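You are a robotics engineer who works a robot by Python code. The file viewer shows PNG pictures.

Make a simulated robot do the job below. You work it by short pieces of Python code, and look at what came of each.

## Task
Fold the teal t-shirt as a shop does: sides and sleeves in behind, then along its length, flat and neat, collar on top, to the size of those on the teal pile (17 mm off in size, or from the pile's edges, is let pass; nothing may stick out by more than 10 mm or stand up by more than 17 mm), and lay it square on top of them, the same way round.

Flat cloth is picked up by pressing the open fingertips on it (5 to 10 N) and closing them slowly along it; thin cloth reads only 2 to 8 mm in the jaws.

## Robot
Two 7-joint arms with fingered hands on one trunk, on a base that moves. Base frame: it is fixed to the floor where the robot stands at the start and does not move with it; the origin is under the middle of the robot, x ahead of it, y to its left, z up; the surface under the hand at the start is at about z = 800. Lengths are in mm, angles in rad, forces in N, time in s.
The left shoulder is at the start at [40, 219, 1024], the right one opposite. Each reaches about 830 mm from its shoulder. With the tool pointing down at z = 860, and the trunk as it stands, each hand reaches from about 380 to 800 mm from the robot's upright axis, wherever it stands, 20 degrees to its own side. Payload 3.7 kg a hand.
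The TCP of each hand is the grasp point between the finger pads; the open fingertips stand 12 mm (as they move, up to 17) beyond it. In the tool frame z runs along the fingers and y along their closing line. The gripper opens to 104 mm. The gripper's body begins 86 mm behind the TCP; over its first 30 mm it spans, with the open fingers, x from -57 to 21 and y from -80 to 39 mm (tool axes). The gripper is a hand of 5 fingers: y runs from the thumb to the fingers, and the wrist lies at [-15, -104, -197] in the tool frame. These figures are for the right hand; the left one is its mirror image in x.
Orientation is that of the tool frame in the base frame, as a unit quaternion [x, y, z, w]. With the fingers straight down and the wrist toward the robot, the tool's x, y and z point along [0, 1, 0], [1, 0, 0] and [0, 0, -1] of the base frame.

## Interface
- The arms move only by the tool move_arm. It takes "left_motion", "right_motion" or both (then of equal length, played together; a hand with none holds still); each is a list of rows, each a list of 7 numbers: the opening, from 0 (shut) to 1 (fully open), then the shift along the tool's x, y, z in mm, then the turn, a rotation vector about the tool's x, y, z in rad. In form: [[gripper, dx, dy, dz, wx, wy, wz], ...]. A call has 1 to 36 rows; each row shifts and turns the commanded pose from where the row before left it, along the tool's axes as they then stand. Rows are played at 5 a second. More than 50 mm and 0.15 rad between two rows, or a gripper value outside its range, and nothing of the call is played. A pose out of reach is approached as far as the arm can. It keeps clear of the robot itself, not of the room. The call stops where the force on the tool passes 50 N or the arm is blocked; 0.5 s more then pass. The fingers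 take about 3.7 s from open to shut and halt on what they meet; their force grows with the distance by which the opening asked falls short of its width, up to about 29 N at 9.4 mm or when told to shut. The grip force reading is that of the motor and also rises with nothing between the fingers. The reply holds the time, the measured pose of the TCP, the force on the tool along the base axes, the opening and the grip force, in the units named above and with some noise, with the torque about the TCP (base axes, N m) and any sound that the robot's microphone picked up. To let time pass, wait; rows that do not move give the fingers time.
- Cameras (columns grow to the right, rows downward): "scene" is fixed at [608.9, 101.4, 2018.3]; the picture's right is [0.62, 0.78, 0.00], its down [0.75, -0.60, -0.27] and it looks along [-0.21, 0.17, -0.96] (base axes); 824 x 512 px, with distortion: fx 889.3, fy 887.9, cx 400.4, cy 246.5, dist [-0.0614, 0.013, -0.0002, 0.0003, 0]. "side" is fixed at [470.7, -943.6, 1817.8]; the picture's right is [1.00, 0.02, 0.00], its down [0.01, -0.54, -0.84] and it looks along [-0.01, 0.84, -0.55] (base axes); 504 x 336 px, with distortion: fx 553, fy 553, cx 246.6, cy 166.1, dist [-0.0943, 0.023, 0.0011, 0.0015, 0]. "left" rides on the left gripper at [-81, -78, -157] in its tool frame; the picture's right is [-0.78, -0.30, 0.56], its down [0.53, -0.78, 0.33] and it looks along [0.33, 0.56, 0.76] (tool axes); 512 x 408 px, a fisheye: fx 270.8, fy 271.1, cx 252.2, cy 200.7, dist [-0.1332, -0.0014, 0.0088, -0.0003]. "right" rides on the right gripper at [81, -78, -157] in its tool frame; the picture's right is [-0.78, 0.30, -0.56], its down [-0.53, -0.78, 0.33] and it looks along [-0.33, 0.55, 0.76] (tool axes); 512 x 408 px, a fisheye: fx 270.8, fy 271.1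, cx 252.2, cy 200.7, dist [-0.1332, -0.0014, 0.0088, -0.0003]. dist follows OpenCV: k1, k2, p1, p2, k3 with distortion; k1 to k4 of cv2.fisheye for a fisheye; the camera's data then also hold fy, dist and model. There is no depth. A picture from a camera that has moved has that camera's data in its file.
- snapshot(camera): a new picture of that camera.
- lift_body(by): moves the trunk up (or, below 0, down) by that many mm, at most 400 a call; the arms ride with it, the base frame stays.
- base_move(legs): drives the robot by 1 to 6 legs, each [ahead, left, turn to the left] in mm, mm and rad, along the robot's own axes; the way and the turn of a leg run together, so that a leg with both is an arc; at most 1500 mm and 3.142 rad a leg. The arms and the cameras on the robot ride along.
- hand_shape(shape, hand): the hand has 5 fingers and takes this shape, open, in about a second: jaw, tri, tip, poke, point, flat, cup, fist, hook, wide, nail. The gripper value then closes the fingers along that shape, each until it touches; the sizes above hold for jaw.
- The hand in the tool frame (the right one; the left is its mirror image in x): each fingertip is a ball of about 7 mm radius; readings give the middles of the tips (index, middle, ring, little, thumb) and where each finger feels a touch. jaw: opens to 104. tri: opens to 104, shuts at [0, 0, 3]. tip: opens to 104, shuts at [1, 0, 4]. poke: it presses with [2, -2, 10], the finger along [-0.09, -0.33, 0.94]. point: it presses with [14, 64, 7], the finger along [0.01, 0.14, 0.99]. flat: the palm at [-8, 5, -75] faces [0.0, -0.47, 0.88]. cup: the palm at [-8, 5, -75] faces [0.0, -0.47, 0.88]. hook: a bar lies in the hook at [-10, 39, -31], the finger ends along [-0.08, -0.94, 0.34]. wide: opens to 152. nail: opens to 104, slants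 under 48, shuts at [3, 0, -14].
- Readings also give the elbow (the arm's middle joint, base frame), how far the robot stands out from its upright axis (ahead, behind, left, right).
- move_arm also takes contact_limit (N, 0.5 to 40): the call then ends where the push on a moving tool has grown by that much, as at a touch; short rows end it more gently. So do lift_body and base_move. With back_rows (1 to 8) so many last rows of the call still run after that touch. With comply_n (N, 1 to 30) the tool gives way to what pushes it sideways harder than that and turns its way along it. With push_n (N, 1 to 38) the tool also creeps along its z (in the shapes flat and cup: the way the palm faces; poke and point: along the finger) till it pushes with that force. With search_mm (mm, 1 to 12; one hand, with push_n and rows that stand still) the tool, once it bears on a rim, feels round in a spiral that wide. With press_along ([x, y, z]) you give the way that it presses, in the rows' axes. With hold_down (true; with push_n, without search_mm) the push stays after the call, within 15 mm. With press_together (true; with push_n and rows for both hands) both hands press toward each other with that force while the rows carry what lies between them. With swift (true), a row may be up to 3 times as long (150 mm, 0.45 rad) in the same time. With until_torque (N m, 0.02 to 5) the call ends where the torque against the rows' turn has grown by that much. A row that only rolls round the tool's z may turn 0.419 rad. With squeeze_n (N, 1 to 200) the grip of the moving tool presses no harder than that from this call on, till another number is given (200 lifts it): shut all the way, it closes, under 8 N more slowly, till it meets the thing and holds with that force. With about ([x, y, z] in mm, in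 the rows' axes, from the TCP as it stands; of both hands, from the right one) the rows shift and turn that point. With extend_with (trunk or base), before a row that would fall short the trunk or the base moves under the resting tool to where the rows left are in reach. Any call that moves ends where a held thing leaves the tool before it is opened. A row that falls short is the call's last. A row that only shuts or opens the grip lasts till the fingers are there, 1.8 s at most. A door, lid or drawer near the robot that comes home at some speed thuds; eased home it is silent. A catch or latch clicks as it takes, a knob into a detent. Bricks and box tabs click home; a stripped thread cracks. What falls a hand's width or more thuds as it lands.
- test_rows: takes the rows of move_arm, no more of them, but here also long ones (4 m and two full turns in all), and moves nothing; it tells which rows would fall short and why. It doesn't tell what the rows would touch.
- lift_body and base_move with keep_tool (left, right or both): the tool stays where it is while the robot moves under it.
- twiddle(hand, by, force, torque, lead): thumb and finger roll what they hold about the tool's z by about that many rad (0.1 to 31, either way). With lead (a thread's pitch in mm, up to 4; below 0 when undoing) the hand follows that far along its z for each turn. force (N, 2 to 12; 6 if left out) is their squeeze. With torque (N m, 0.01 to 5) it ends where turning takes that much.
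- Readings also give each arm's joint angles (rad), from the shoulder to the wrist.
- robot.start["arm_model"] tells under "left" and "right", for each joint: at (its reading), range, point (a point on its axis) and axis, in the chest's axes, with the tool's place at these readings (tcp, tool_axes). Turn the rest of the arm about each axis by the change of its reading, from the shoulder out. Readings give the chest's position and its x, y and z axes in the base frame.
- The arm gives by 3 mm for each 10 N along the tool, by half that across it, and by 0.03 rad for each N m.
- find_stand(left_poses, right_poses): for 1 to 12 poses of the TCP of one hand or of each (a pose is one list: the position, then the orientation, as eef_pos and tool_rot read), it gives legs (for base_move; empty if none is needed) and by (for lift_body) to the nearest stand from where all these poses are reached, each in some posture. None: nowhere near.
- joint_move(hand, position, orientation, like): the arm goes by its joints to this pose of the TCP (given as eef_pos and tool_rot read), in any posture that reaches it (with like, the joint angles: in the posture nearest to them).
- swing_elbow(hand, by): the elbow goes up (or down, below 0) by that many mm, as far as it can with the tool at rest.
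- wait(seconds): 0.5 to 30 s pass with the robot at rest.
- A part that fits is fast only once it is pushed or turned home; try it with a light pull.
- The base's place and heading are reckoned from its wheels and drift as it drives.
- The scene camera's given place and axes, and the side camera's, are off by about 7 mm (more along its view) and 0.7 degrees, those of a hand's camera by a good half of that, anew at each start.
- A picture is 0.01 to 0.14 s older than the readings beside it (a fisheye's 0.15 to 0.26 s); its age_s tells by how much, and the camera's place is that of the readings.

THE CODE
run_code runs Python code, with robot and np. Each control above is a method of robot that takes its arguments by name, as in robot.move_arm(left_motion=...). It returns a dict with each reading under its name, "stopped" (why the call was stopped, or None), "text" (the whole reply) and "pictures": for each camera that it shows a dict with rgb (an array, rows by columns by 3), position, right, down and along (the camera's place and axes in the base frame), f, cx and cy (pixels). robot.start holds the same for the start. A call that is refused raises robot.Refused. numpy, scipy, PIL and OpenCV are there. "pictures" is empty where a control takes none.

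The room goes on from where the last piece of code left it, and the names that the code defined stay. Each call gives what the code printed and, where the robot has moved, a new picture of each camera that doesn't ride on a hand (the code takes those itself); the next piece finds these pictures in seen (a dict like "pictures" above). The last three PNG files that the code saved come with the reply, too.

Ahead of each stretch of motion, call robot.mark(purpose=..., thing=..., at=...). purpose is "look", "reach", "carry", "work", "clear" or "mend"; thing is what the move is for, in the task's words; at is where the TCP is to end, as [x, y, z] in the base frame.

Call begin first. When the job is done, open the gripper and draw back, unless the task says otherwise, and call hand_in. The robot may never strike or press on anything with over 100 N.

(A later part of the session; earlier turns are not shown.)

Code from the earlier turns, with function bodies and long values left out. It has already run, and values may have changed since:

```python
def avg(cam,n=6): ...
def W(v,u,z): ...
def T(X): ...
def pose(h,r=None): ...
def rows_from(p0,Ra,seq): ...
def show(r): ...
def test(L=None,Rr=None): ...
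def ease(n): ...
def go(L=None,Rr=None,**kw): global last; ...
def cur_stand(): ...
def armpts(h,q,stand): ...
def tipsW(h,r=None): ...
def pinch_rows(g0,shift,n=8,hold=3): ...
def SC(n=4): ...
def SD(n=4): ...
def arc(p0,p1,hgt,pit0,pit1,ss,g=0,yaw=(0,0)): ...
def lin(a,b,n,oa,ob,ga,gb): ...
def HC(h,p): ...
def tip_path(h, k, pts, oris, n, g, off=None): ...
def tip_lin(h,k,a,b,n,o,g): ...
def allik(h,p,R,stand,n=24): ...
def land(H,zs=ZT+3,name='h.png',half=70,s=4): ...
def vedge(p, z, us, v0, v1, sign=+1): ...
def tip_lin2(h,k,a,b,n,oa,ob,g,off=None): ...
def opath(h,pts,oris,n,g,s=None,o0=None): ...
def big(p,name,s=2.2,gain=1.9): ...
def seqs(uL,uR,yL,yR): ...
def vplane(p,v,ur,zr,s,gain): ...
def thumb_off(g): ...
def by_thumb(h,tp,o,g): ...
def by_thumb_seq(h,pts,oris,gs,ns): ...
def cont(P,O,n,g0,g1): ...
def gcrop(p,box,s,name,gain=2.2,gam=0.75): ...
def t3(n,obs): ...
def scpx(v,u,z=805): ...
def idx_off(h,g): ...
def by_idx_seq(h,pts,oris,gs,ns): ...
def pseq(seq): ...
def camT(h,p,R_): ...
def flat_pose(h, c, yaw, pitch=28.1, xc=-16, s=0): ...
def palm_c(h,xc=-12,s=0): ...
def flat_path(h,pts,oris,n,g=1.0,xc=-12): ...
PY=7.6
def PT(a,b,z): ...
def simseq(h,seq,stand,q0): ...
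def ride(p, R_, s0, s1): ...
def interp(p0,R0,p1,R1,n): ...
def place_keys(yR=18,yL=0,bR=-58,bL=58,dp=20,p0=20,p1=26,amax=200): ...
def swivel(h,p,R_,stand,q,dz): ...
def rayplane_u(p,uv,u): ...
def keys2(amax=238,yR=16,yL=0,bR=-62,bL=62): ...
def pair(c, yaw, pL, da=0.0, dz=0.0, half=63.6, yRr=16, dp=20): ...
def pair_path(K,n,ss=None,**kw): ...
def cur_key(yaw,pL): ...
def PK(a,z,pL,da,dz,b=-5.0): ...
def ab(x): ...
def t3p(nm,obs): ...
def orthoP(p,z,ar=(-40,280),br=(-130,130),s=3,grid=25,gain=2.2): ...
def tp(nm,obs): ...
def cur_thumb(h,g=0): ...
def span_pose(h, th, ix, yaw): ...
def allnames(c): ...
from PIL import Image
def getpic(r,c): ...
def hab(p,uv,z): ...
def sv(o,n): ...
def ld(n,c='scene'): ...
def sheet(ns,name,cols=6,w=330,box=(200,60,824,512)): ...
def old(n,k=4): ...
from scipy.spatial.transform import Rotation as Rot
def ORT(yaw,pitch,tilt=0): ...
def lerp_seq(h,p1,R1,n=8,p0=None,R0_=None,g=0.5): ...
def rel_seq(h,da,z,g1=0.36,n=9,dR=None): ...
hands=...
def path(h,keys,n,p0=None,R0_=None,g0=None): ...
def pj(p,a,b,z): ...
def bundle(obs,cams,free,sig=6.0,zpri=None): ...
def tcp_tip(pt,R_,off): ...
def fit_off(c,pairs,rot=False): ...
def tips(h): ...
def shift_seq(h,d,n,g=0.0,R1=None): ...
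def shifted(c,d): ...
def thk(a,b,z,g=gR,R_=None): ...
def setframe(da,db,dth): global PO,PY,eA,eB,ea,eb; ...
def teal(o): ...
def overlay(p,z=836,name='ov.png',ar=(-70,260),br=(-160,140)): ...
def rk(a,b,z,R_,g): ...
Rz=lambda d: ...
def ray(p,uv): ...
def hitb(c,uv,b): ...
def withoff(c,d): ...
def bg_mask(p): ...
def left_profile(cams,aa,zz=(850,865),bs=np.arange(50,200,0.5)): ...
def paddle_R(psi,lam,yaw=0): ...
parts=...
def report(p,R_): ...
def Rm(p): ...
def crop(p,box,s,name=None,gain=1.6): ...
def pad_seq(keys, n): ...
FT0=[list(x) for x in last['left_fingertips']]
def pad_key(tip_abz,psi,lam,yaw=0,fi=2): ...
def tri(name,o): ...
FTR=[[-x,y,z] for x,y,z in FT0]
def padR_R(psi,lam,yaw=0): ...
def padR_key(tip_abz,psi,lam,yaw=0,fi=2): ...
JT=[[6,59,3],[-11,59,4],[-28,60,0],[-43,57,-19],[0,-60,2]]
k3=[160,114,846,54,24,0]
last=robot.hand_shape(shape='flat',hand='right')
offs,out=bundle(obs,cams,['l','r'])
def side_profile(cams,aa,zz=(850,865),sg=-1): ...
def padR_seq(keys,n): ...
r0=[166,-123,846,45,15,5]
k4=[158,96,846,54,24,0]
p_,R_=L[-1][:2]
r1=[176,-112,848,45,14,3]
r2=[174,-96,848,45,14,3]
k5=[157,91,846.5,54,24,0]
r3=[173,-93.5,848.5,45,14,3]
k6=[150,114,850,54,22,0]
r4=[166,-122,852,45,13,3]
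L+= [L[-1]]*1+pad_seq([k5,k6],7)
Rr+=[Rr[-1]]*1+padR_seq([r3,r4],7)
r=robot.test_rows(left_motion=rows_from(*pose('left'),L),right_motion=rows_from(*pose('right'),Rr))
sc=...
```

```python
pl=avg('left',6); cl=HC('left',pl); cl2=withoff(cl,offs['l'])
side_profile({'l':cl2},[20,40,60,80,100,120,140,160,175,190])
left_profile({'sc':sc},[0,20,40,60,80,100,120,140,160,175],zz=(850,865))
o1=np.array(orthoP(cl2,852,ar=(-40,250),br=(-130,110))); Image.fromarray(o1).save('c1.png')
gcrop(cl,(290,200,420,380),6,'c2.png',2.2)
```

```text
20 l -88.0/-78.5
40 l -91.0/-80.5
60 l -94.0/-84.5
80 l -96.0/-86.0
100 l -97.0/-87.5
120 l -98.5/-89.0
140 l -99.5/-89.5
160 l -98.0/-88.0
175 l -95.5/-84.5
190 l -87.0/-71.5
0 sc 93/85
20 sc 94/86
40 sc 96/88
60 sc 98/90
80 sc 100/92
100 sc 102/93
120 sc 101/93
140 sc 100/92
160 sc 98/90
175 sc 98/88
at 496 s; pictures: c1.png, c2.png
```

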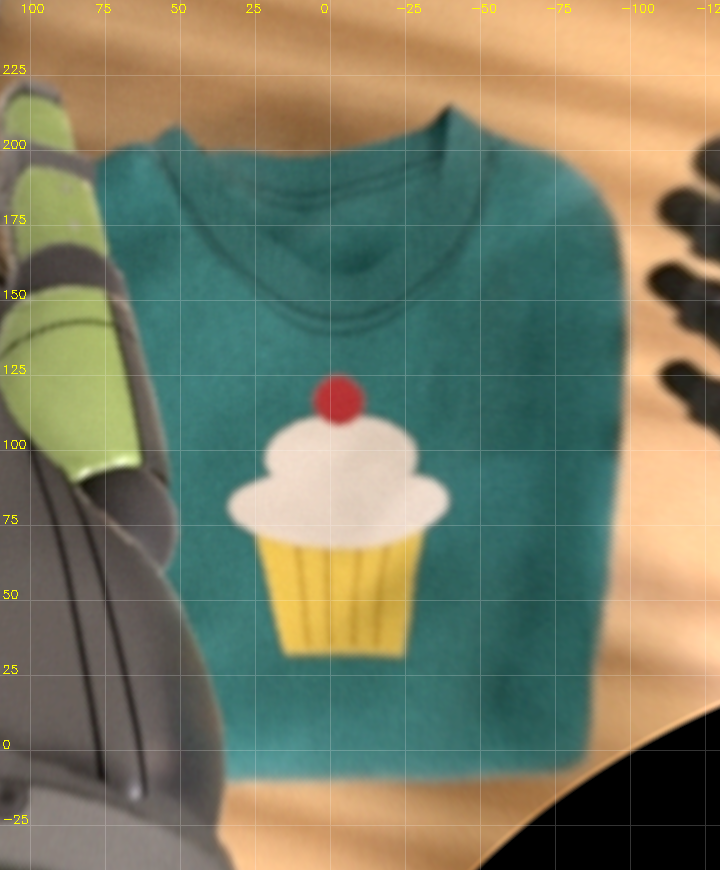

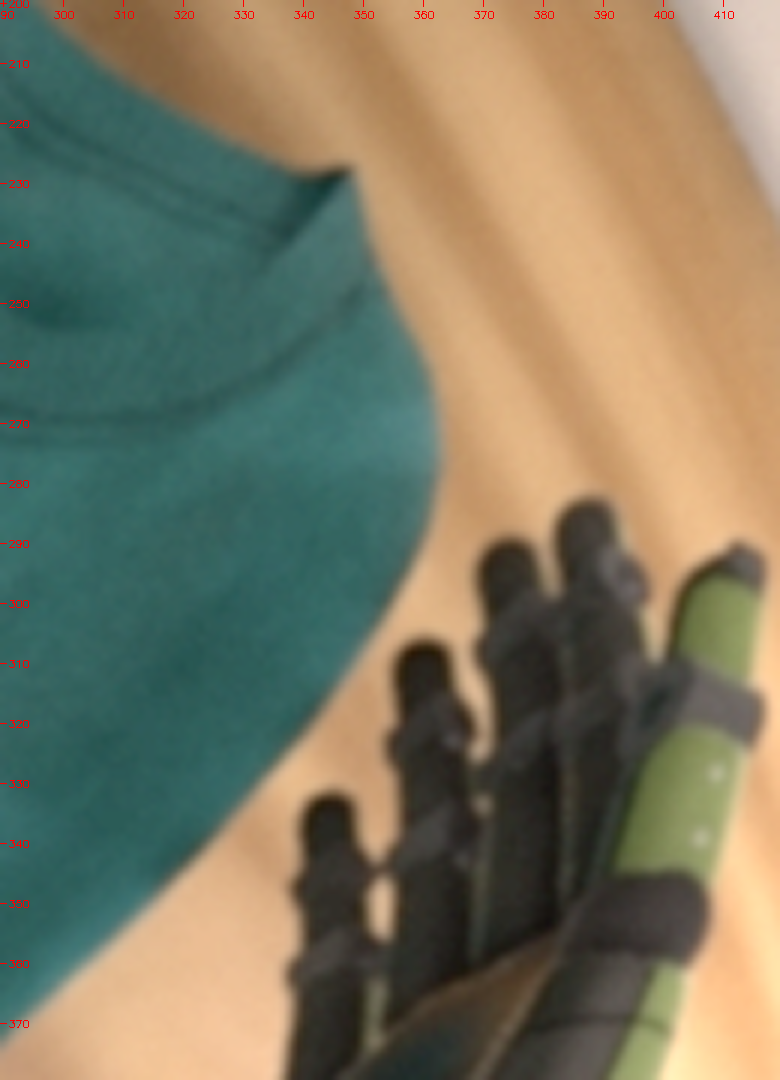

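```python
JL=[[-x,y,z] for x,y,z in JT]
def rake_key(tip,pitch,yaw=0,tilt=0,fi=1):
    R_=ORT(PY+yaw,pitch,tilt); return W(*PT(*tip))-R_.apply(np.array(JL[fi],float)),R_
pk,Rk=rake_key((232,-64,848),-14,-12)
print([list(np.round(ab(T(pk+Rk.apply(t))))) for t in JL],'wrist',ab(T(pk+Rk.apply([15,-104,-197]))),'cam',ab(T(pk+Rk.apply([-81,-78,-157]))))
pl0,Rl0=pose('left')[:2]; print(ab(T(pl0)),'turn',np.degrees((Rl0.inv()*Rk).magnitude()))
dv=(Rl0.inv()*Rk).as_rotvec()
Rm1=Rl0*Rot.from_rotvec(dv*0.08); Rm2=Rl0*Rot.from_rotvec(dv*0.6)
q=ab(T(pl0))
L=path('left',[(PT(q[0],q[1]-4,q[2]+36),Rm1,1.0),(PT(150,5,965),Rm2,1.0)],14,g0=1.0)
for p_,R_,g in L:
    tp_=np.array([ab(T(p_+R_.apply(t))) for t in FT0]); i=tp_[:,2].argmin()
    um=max(T(p_+R_.apply(np.array(o,float)))[1]+r_ for o,r_ in parts.values())
    print(np.round(ab(T(p_))),'lowest',np.round(tp_[i]),'umax %.0f'%um,'cam',np.round(ab(T(p_+R_.apply([-81,-78,-157])))))
pr0,Rr0=pose('right')[:2]; Rv=ORT(PY+35,50,0); dvr=(Rr0.inv()*Rv).as_rotvec(); print('right turn',np.degrees(np.linalg.norm(dvr)))
q=ab(T(pr0))
Rr=path('right',[(PT(q[0]-25,q[1]-50,q[2]+6),Rr0*Rot.from_rotvec(dvr*0.15),1.0),(PT(-20,-230,892),Rv,1.0)],20,g0=1.0)
for p_,R_,g in Rr[::2]+[Rr[-1]]:
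    tp_=np.array([ab(T(p_+R_.apply(t))) for t in FTR]); i=tp_[:,2].argmin()
    print(np.round(ab(T(p_))),'lowest',np.round(tp_[i]),'wrist',np.round(ab(T(p_+R_.apply([-15,-104,-197])))),'cam',np.round(ab(T(p_+R_.apply([81,-78,-157])))))
for o in simseq('right',Rr,cur_stand(),last['right_joint angles'])[::3]: print(np.round(o[0],2),np.round(o[1],1),np.round(o[2],3),np.round(o[3]))
```

```text
[[np.float64(229.0), np.float64(-81.0), np.float64(849.0)], [np.float64(232.0), np.float64(-64.0), np.float64(848.0)], [np.float64(237.0), np.float64(-48.0), np.float64(852.0)], [np.float64(242.0), np.float64(-34.0), np.float64(871.0)], [np.float64(117.0), np.float64(-51.0), np.float64(879.0)]] wrist [ 125.7  -37.3 1082.5] cam [ 120.9 -134.4 1037.4]
[132.6  23.8 899.5] turn 87.78929475832702
[132.  22. 913.] lowest [153. 113. 865.] umax 619 cam [ 114.   53. 1103.]
[132.  21. 928.] lowest [157. 112. 882.] umax 619 cam [ 116.   48. 1119.]
[133.  20. 937.] lowest [161. 110. 893.] umax 620 cam [ 117.   42. 1128.]
[134.  18. 942.] lowest [168. 108. 901.] umax 621 cam [ 119.   36. 1134.]
[134.  17. 947.] lowest [175. 106. 909.] umax 621 cam [ 121.   28. 1139.]
[136.  15. 951.] lowest [182. 103. 917.] umax 621 cam [ 122.   20. 1144.]
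[137.  14. 955.] lowest [190.  99. 925.] umax 621 cam [ 124.   12. 1148.]
[139.  12. 958.] lowest [198.  95. 931.] umax 619 cam [ 125.    4. 1151.]
[141.  11. 961.] lowest [205.  90. 937.] umax 618 cam [ 126.   -4. 1153.]
[143.   9. 963.] lowest [212.  85. 942.] umax 616 cam [ 127.  -12. 1154.]
[145.   8. 964.] lowest [219.  80. 945.] umax 613 cam [ 127.  -18. 1154.]
[147.   7. 965.] lowest [225.  75. 948.] umax 611 cam [ 127.  -24. 1154.]
[148.   6. 965.] lowest [230.  70. 950.] umax 608 cam [ 128.  -29. 1154.]
[150.   5. 965.] lowest [234.  66. 952.] umax 606 cam [ 128.  -33. 1153.]
right turn 108.00018376520366
[126. -54. 914.] lowest [ 164. -135.  858.] wrist [ -13. -156. 1056.] cam [  80. -116. 1091.]
[112. -82. 917.] lowest [ 127. -169.  872.] wrist [ -35. -180. 1054.] cam [  52. -131. 1094.]
[  98. -108.  918.] lowest [ 126. -197.  885.] wrist [ -57. -204. 1046.] cam [  20. -144. 1090.]
[  82. -134.  918.] lowest [ 122. -224.  900.] wrist [ -81. -231. 1034.] cam [ -17. -159. 1081.]
[  64. -161.  917.] lowest [ 114. -247.  918.] wrist [-106. -260. 1020.] cam [ -58. -176. 1066.]
[  45. -185.  915.] lowest [ 102. -264.  935.] wrist [-130. -289. 1005.] cam [ -98. -195. 1044.]
[  27. -204.  912.] lowest [  86. -273.  950.] wrist [-151. -315.  988.] cam [-134. -214. 1019.]
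[  10. -217.  907.] lowest [  68. -276.  962.] wrist [-168. -337.  972.] cam [-163. -231.  992.]
[  -4. -226.  901.] lowest [  50. -273.  968.] wrist [-179. -353.  957.] cam [-185. -246.  965.]
[ -16. -229.  895.] lowest [ -35. -198.  970.] wrist [-187. -364.  944.] cam [-201. -257.  943.]
[ -20. -230.  892.] lowest [ -44. -196.  966.] wrist [-190. -367.  939.] cam [-206. -261.  933.]
[ 1.39 -0.13 -1.53  1.01  0.73 -1.04  2.66] 0.0 0.0 [ 534.   34. 1072.]
[ 1.43  0.03 -1.63  1.32  0.6  -1.12  2.68] 0.0 0.0 [ 557.  -12. 1081.]
[ 1.48  0.16 -1.75  1.58  0.41 -1.18  2.65] 0.0 0.0 [ 569.  -51. 1093.]
[ 1.53  0.26 -1.9   1.82  0.19 -1.25  2.59] 0.0 0.0 [ 576.  -85. 1108.]
[ 1.58  0.33 -2.07  1.98 -0.05 -1.32  2.49] 0.0 0.0 [ 578. -106. 1120.]
[ 1.62  0.34 -2.23  2.08 -0.27 -1.38  2.39] 0.0 0.0 [ 578. -112. 1128.]
[ 1.63  0.32 -2.35  2.11 -0.42 -1.43  2.29] 0.1 0.001 [ 578. -107. 1132.]
at 496 s; pictures: none, as the robot has not moved
```

```python
q=ab(T(pl0)); L=path('left',[(PT(q[0],q[1]-4,q[2]+36),Rm1,1.0),(PT(155,-5,958),Rm2,1.0)],18,g0=1.0)
q=ab(T(pr0)); Rr=path('right',[(PT(q[0]-25,q[1]-50,q[2]+6),Rr0*Rot.from_rotvec(dvr*0.15),1.0),(PT(0,-220,892),Rv,1.0)],18,g0=1.0)
r=robot.test_rows(left_motion=rows_from(*pose('left'),L),right_motion=rows_from(*pose('right'),Rr)); print(r['text'])
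if 'every row is in reach' in r['text']:
    robot.mark(purpose='reach',thing='right shoulder of the teal t-shirt',at=[float(x) for x in pk])
    go(L,Rr)
    last=robot.hand_shape(shape='jaw',hand='left'); show(last)
    sc=SC(6); pl=avg('left',6); pr=avg('right',6); sd=SD(6)
    overlay(sc,852); hands('h.png')
```

```text
every row is in reach
left fingertips at the last pose, as now bent (base frame): [[633.0, 750.0, 960.0], [625.0, 768.0, 945.0], [604.0, 779.0, 946.0], [572.0, 785.0, 957.0], [625.0, 714.0, 999.0]]
right fingertips at the last pose, as now bent (base frame): [[526.0, 468.0, 981.0], [551.0, 465.0, 986.0], [566.0, 448.0, 982.0], [575.0, 417.0, 973.0], [481.0, 443.0, 965.0]]
left vuz [728.  500.6 958.2] F [-0.1, -0.1, -0.3] open 95.9 grip 0.0 elbow [ 382.  470. 1056.] q [1.278, 0.293, -0.394, 0.812, 0.674, -1.562, 0.38]
right vuz [615.  260.8 891.3] F [0.3, 0.3, -0.3] open 0.0 grip 0.2 elbow [ 573. -134. 1095.] q [1.503, 0.408, -2.187, 2.042, -0.494, -1.29, 2.108]
t 500.8 stopped None base [129.1, 115.9, 0.596] chest [127.1, 120.1, 1126.0]
left vuz [727.9 500.6 958.2] F [0.1, 0.0, 0.0] open 97.2 grip 0.1 elbow [ 382.  470. 1056.] q [1.278, 0.293, -0.394, 0.812, 0.674, -1.562, 0.38]
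right vuz [614.9 260.9 891.3] F [0.3, 0.3, -0.2] open 0.0 grip 0.0 elbow [ 573. -134. 1095.] q [1.503, 0.408, -2.187, 2.042, -0.494, -1.29, 2.108]
t 501.7 stopped None base [129.1, 115.9, 0.596] chest [127.1, 120.0, 1126.0]
at 502 s; pictures: scene, side, ov.png, h.png
```

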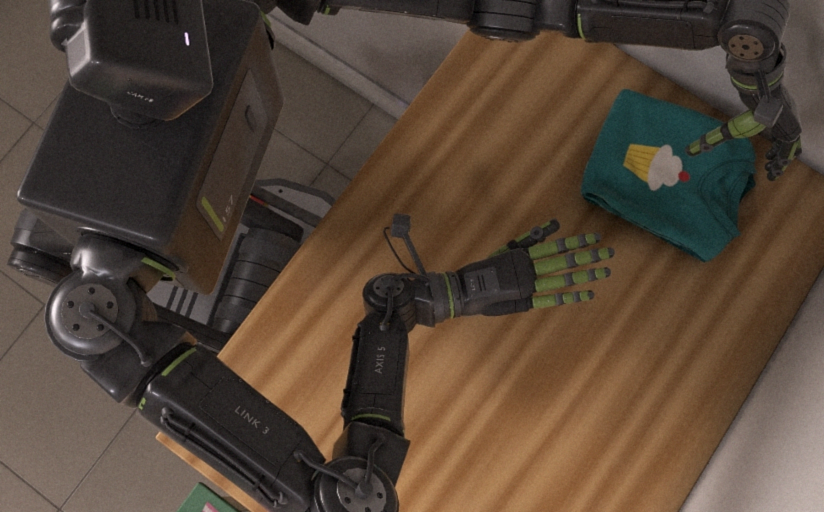

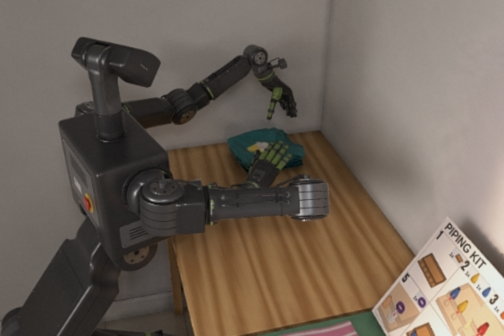

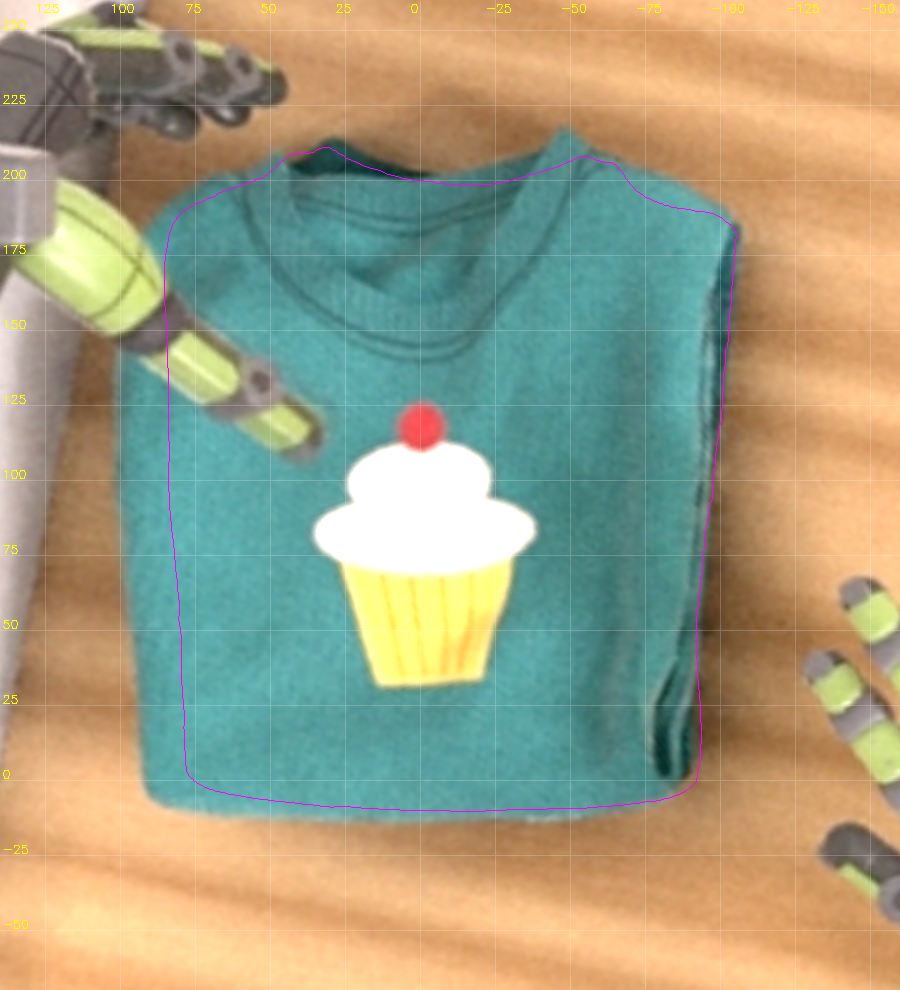

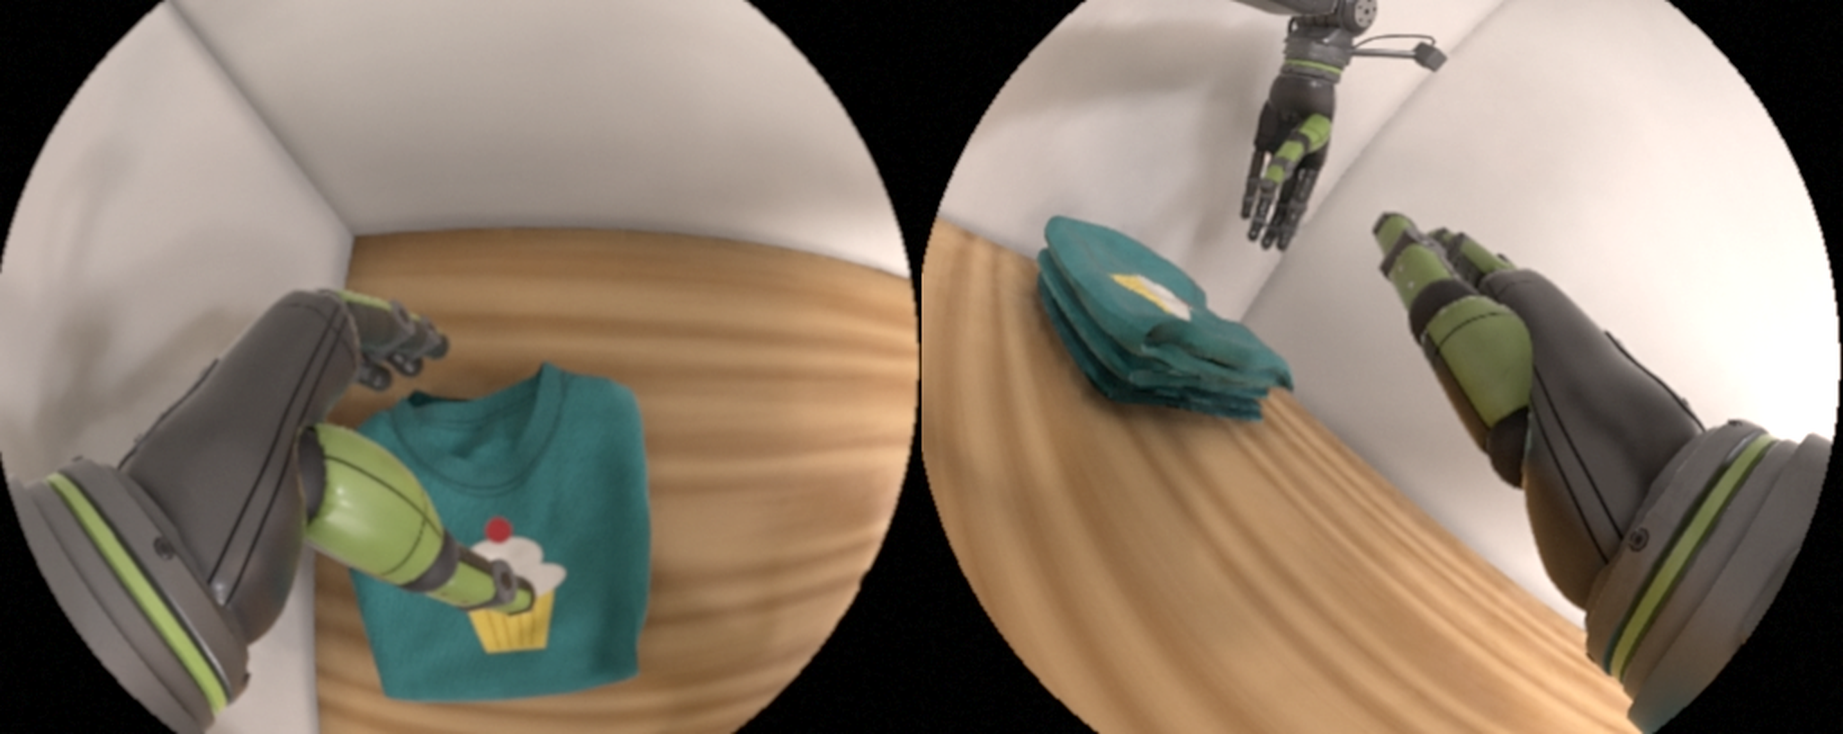

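```python
pr=avg('right',12); pl=avg('left',8); cr=HC('right',pr); cl=HC('left',pl); sc=SC(8)
gcrop(cr,(55,105,220,245),7,'c1.png',2.4); gcrop(cl,(190,190,380,400),5,'c2.png',2.0); gcrop(sc,(575,80,770,270),6,'c3.png',1.8)
print(ab(T(np.array(cr['position']))),ab(T(np.array(cl['position']))))
```

```text
[-187.5 -250.   932.7] [ 133.3  -40.5 1145.6]
at 502 s; pictures: c1.png, c2.png, c3.png
```

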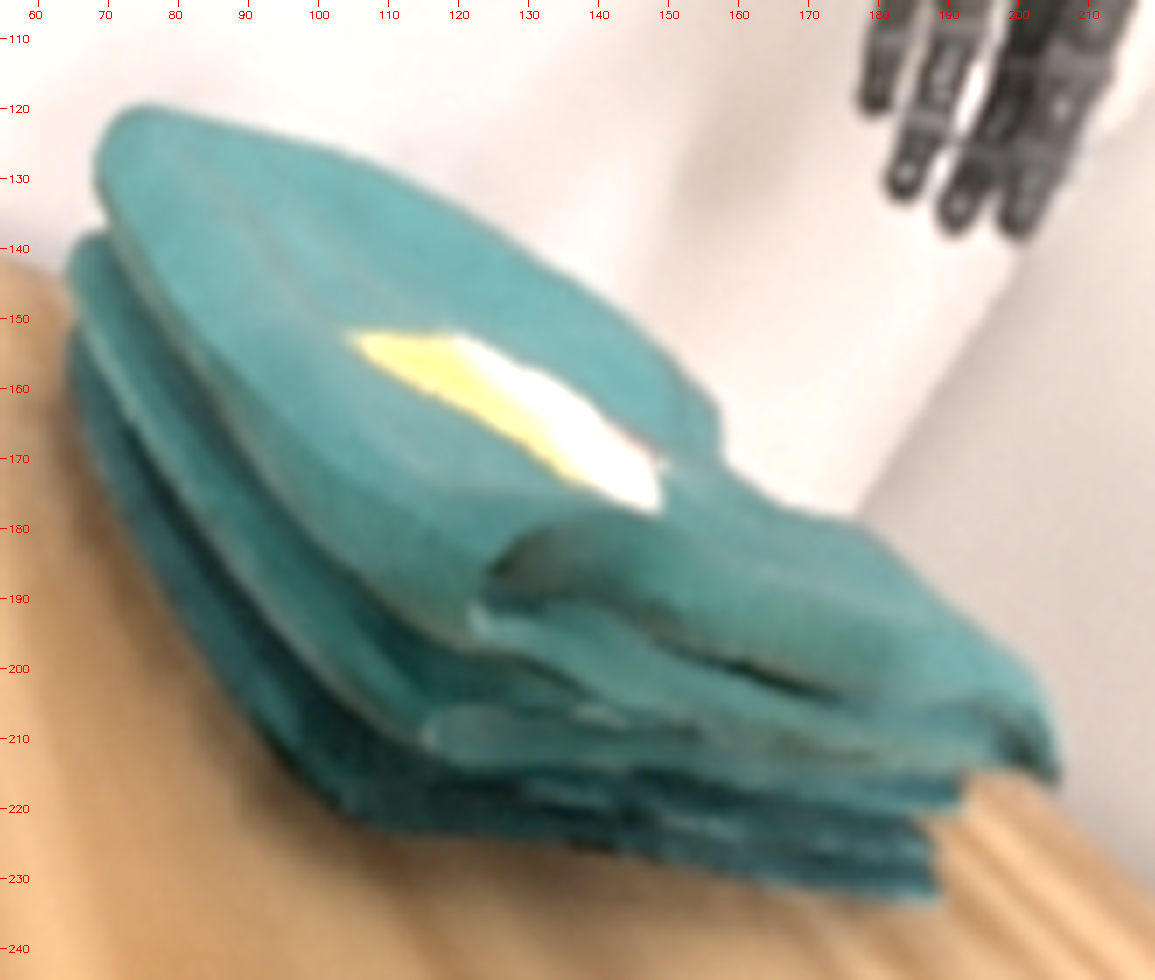

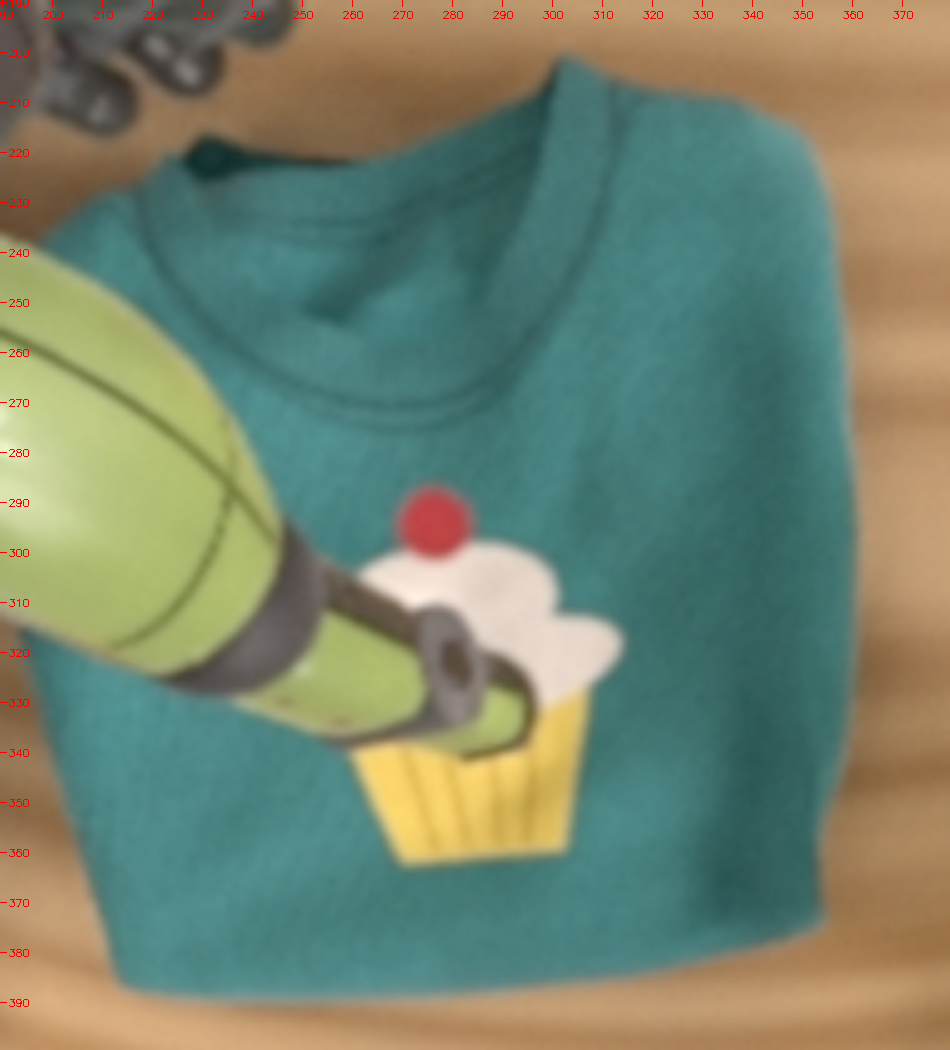

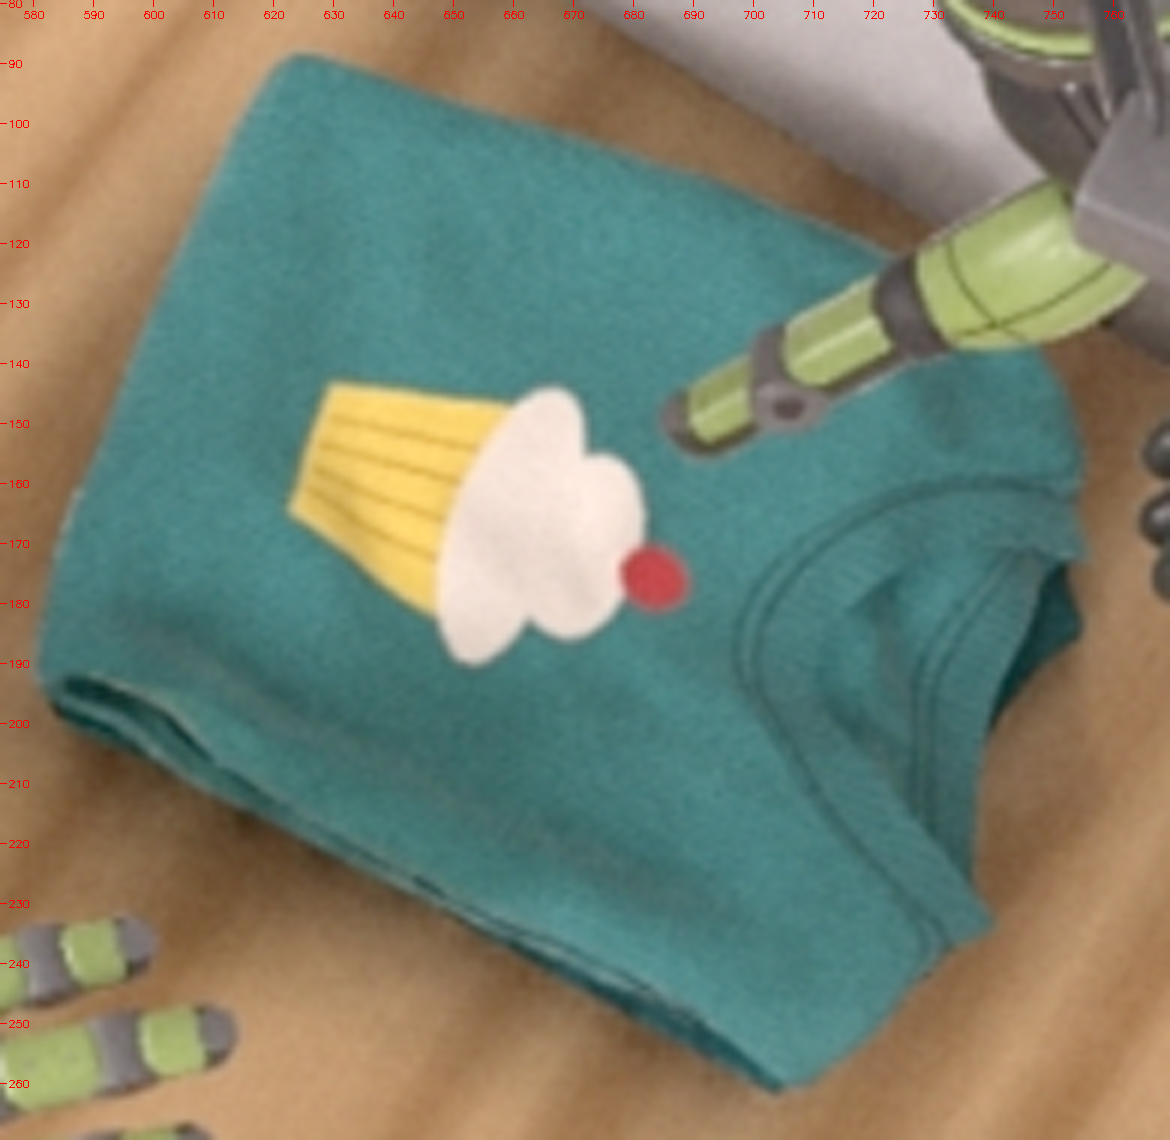

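```python
prs=[(out['cupBL'],(104,152.3)),(out['cupTL'],(119.5,152.7)),(out['cupTR'],(139,174)),(out['cherry'],(146.5,168.5)),((196.4,-86.7,800.9),(188,232.5))]
cr2=fit_off(cr,prs)
prs=[(out['cupBL'],(270.5,363)),(out['cupBR'],(303,359.7)),(out['cupTR'],(307.3,326.7)),(out['cherry'],(276.5,294)),(out['notchR'],(299.8,312.5)),((220.3,-43.5,843),(303,200.5)),(out['neckL'],(222.5,220.7))]
cl2=fit_off(cl,prs)
for uv in [(76,119.3),(90,122.7),(105,126.7),(120,133.5),(135,143.3),(150,155.3),(157,163)]:
    print(uv,[np.round(hitb(cr2,uv,b)) for b in (88,75,60)])
for uv in [(177,179),(190,190),(200,198.7),(205.5,215.5)]:
    print(uv,[np.round(hitb(cr2,uv,b)) for b in (-40,-60,-80,-95)])
for uv in [(140,178),(130,181),(124,187),(135,175.5)]:
    print(uv,[np.round(hitb(cr2,uv,b)) for b in (-70,-82)])
print('pile top near-left',[np.round(hitb(cr2,(68,137.5),b)) for b in (80,85)])
print('table edge',[np.round(hitb(cr2,uv,b)) for uv,b in (((55,141.5),175),)])
o1=np.array(orthoP(cl2,852,ar=(-40,250),br=(-130,110))); Image.fromarray(o1).save('c1.png')
side_profile({'l':cl2},[0,20,40,60,80,100,120,140,160,175,190],zz=(840,855))
left_profile({'l':cl2,'sc':sc},[0,20,40,60,80],zz=(850,865))
```

```text
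off abz [-14.2   7.1   1.4] res [-1.4  0.3 -0.6  0.4  1.1  0.8  0.3 -1.5  0.2 -0.5]
off abz [-5.  -0.4 -0.3] res [ 0.1  0.1  0.1  0.6  0.2 -0.4 -0.2  0.4  0.4  0.2 -2.  -0.3  1.4 -0.3]
(76, 119.3) [array([  3.,  88., 860.]), array([ -5.,  75., 863.]), array([-14.,  60., 867.])]
(90, 122.7) [array([ 34.,  88., 864.]), array([ 25.,  75., 867.]), array([ 14.,  60., 870.])]
(105, 126.7) [array([ 70.,  88., 868.]), array([ 59.,  75., 871.]), array([ 47.,  60., 874.])]
(120, 133.5) [array([111.,  88., 868.]), array([ 99.,  75., 871.]), array([ 85.,  60., 874.])]
(135, 143.3) [array([162.,  88., 863.]), array([147.,  75., 866.]), array([131.,  60., 869.])]
(150, 155.3) [array([223.,  88., 853.]), array([207.,  75., 857.]), array([187.,  60., 860.])]
(157, 163) [array([260.,  88., 844.]), array([242.,  75., 847.]), array([221.,  60., 852.])]
(177, 179) [array([150., -40., 867.]), array([116., -60., 873.]), array([ 81., -80., 880.]), array([ 55., -95., 885.])]
(190, 190) [array([210., -40., 855.]), array([169., -60., 863.]), array([129., -80., 871.]), array([ 98., -95., 877.])]
(200, 198.7) [array([268., -40., 844.]), array([221., -60., 853.]), array([175., -80., 862.]), array([140., -95., 868.])]
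(205.5, 215.5) [array([346., -40., 807.]), array([292., -60., 820.]), array([238., -80., 832.]), array([198., -95., 842.])]
(140, 178) [array([ 27., -70., 864.]), array([ 11., -82., 869.])]
(130, 181) [array([ 14., -70., 858.]), array([ -1., -82., 863.])]
(124, 187) [array([ 10., -70., 850.]), array([ -5., -82., 856.])]
(135, 175.5) [array([ 16., -70., 866.]), array([  1., -82., 870.])]
pile top near-left [array([  1.,  80., 833.]), array([  4.,  85., 832.])]
table edge [array([ 33., 175., 788.])]
0 l -83.0/-81.5
20 l -83.5/-80.5
40 l -89.5/-86.0
60 l -92.5/-89.5
80 l -94.5/-91.5
100 l -96.5/-94.0
120 l -97.5/-95.0
140 l -99.5/-96.5
160 l -100.5/-97.5
175 l -101.0/-98.0
190 l -98.0/-92.5
0 l 93/66  sc 93/85
20 l 94/86  sc 94/86
40 l 95/88  sc 96/88
60 l 98/90  sc 98/90
80 l 99/92  sc 100/92
at 502 s; pictures: c1.png
```

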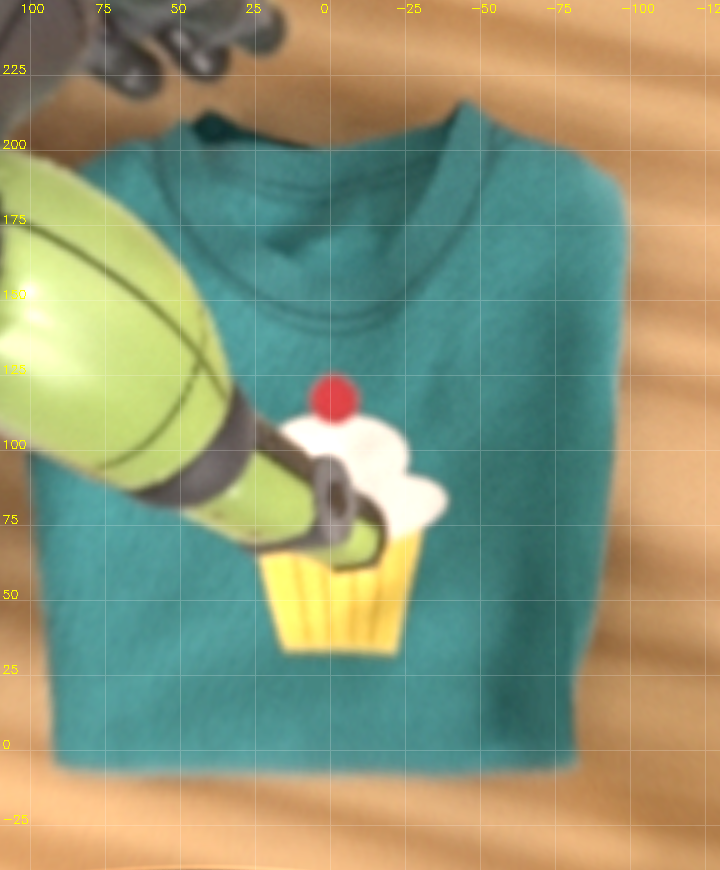

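```python
pk1,Rk=rake_key((241,-60,885),-13,-12); pk,Rk=rake_key((238,-63,850),-13,-12)
L=path('left',[(T(pk1),Rk,1.0),(T(pk),Rk,1.0)],13,g0=1.0)
for p_,R_,g in L[::2]: print([tuple(int(x) for x in np.round(ab(T(p_+R_.apply(JL[i]))))) for i in (0,1,2,4)])
r=robot.test_rows(left_motion=rows_from(*pose('left'),L)); print(r['text'])
if 'every row is in reach' in r['text']:
    go(L,None); print(tips('left'))
    sc=SC(6); pl=avg('left',6); pr=avg('right',6); sd=SD(6)
    overlay(sc,852); hands('h.png')
```

```text
[(216, -5, 942), (211, 11, 936), (208, 28, 935), (102, -24, 971)]
[(225, -22, 939), (222, -6, 934), (220, 12, 934), (110, -33, 967)]
[(234, -41, 930), (232, -24, 926), (232, -7, 927), (118, -41, 957)]
[(239, -58, 914), (239, -42, 912), (242, -24, 914), (123, -46, 941)]
[(239, -72, 896), (242, -55, 894), (246, -38, 897), (126, -47, 923)]
[(237, -78, 875), (240, -62, 874), (246, -45, 878), (125, -48, 903)]
[(235, -80, 851), (238, -63, 850), (243, -47, 854), (123, -50, 879)]
every row is in reach
left fingertips at the last pose, as now bent (base frame): [[660.0, 656.0, 851.0], [656.0, 672.0, 850.0], [654.0, 688.0, 853.0], [652.0, 704.0, 872.0], [548.0, 631.0, 878.0]]
left vuz [762.1 450.5 866.4] F [-0.2, 0.1, 0.3] open 101.2 grip 0.0 elbow [ 413.  410. 1060.] q [1.306, 0.089, -0.543, 0.476, 0.62, -1.295, -0.175]
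right vuz [615.2 260.6 891.3] F [0.2, 0.3, -0.3] open 0.0 grip 0.1 elbow [ 573. -134. 1095.] q [1.503, 0.408, -2.187, 2.042, -0.494, -1.29, 2.108]
t 505.8 stopped None base [129.1, 115.9, 0.596] chest [127.5, 119.8, 1126.0]
[[233.1 -78.5 850.8]
 [237.7 -61.6 848.9]
 [242.3 -46.5 853.1]
 [247.8 -31.6 871.8]
 [121.9 -50.6 877.8]]
at 506 s; pictures: scene, side, ov.png, h.png
```

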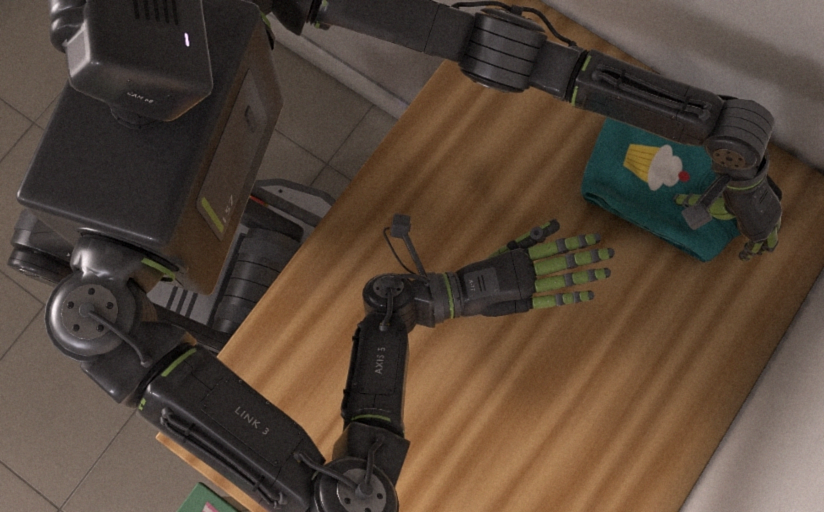

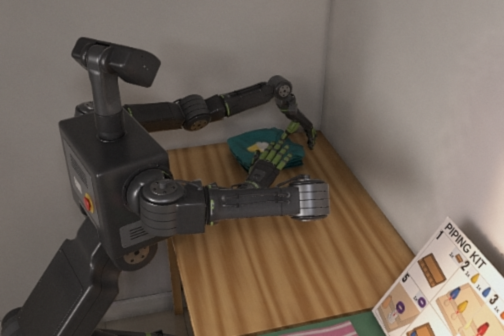

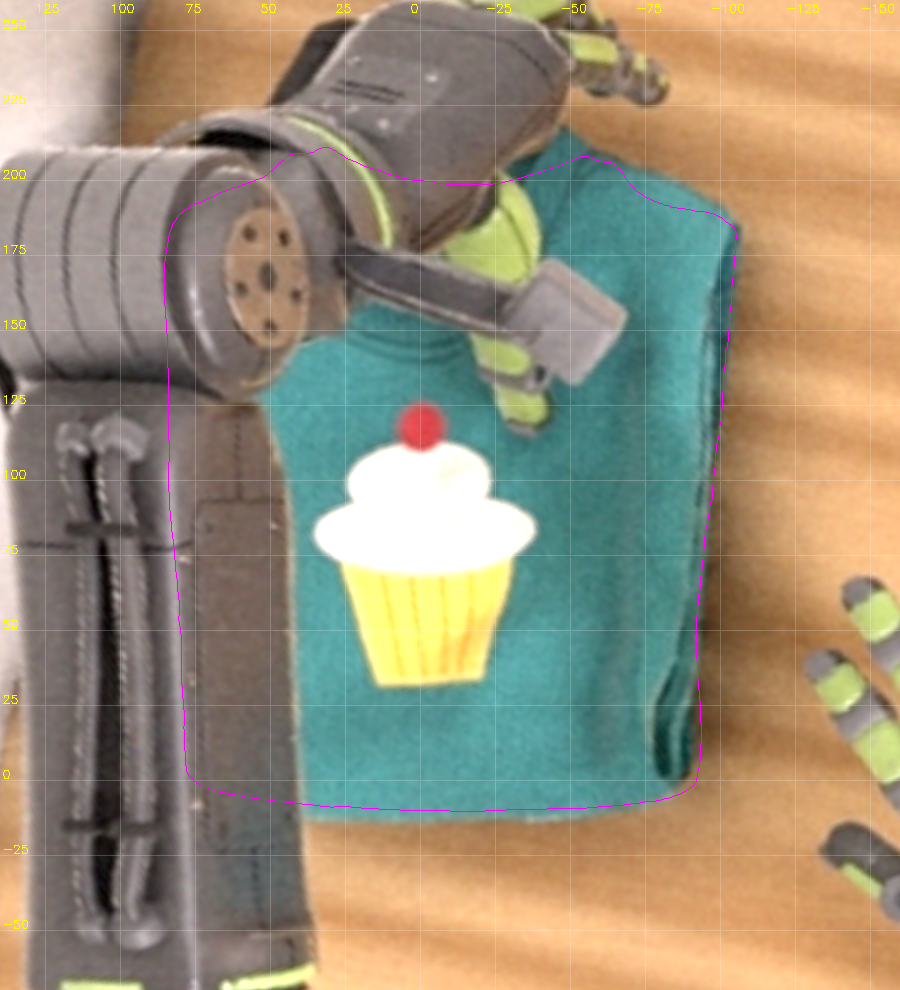

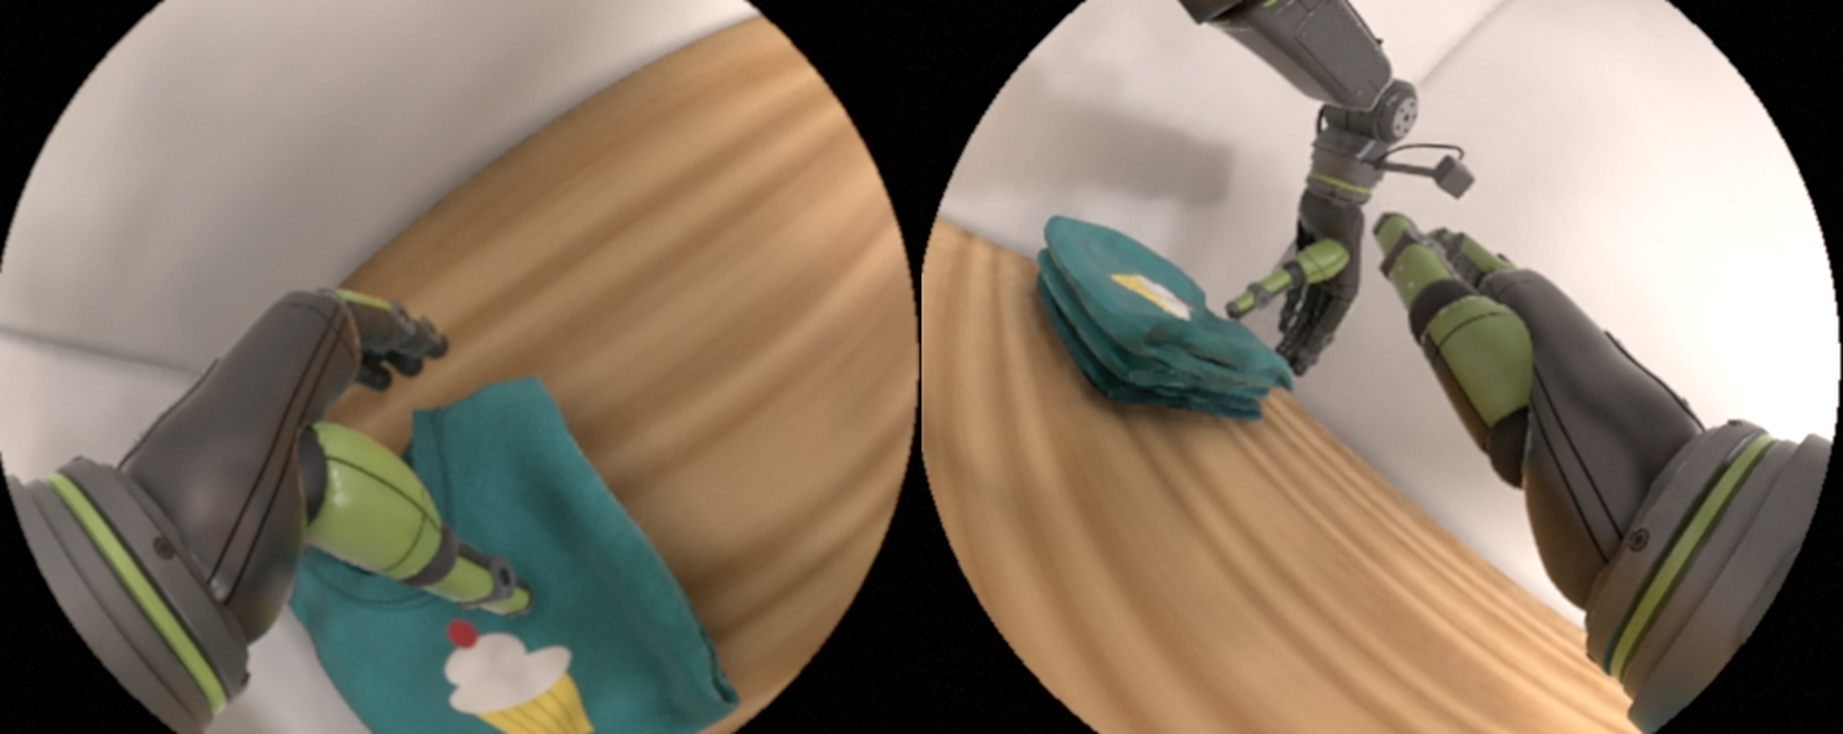

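```python
L=shift_seq('left',(-38,0,0),9,g=1.0)
robot.mark(purpose='work',thing='right shoulder of the teal t-shirt',at=[float(x) for x in L[-1][0]])
go(L,None); print(tips('left')); print([l for l in last['text'].split('\n') if 'touch' in l])
sc=SC(6); pl=avg('left',6); pr=avg('right',6); sd=SD(6)
overlay(sc,852); hands('h.png')
```

```text
left vuz [724.9 443.2 866.9] F [0.2, 0.4, 0.3] open 101.2 grip 0.1 elbow [ 382.  443. 1009.] q [1.129, 0.222, -0.571, 0.916, 0.646, -1.463, -0.026]
right vuz [615.1 260.6 891.3] F [0.2, 0.3, -0.2] open 0.0 grip 0.0 elbow [ 574. -133. 1095.] q [1.501, 0.408, -2.189, 2.04, -0.496, -1.29, 2.108]
t 508.5 stopped None base [129.1, 115.9, 0.596] chest [127.3, 119.8, 1126.5]
[[195.2 -78.8 851.3]
 [199.8 -61.9 849.4]
 [204.4 -46.8 853.6]
 [210.  -31.9 872.3]
 [ 84.  -50.8 878.3]]
[]
at 509 s; pictures: scene, side, ov.png, h.png
```

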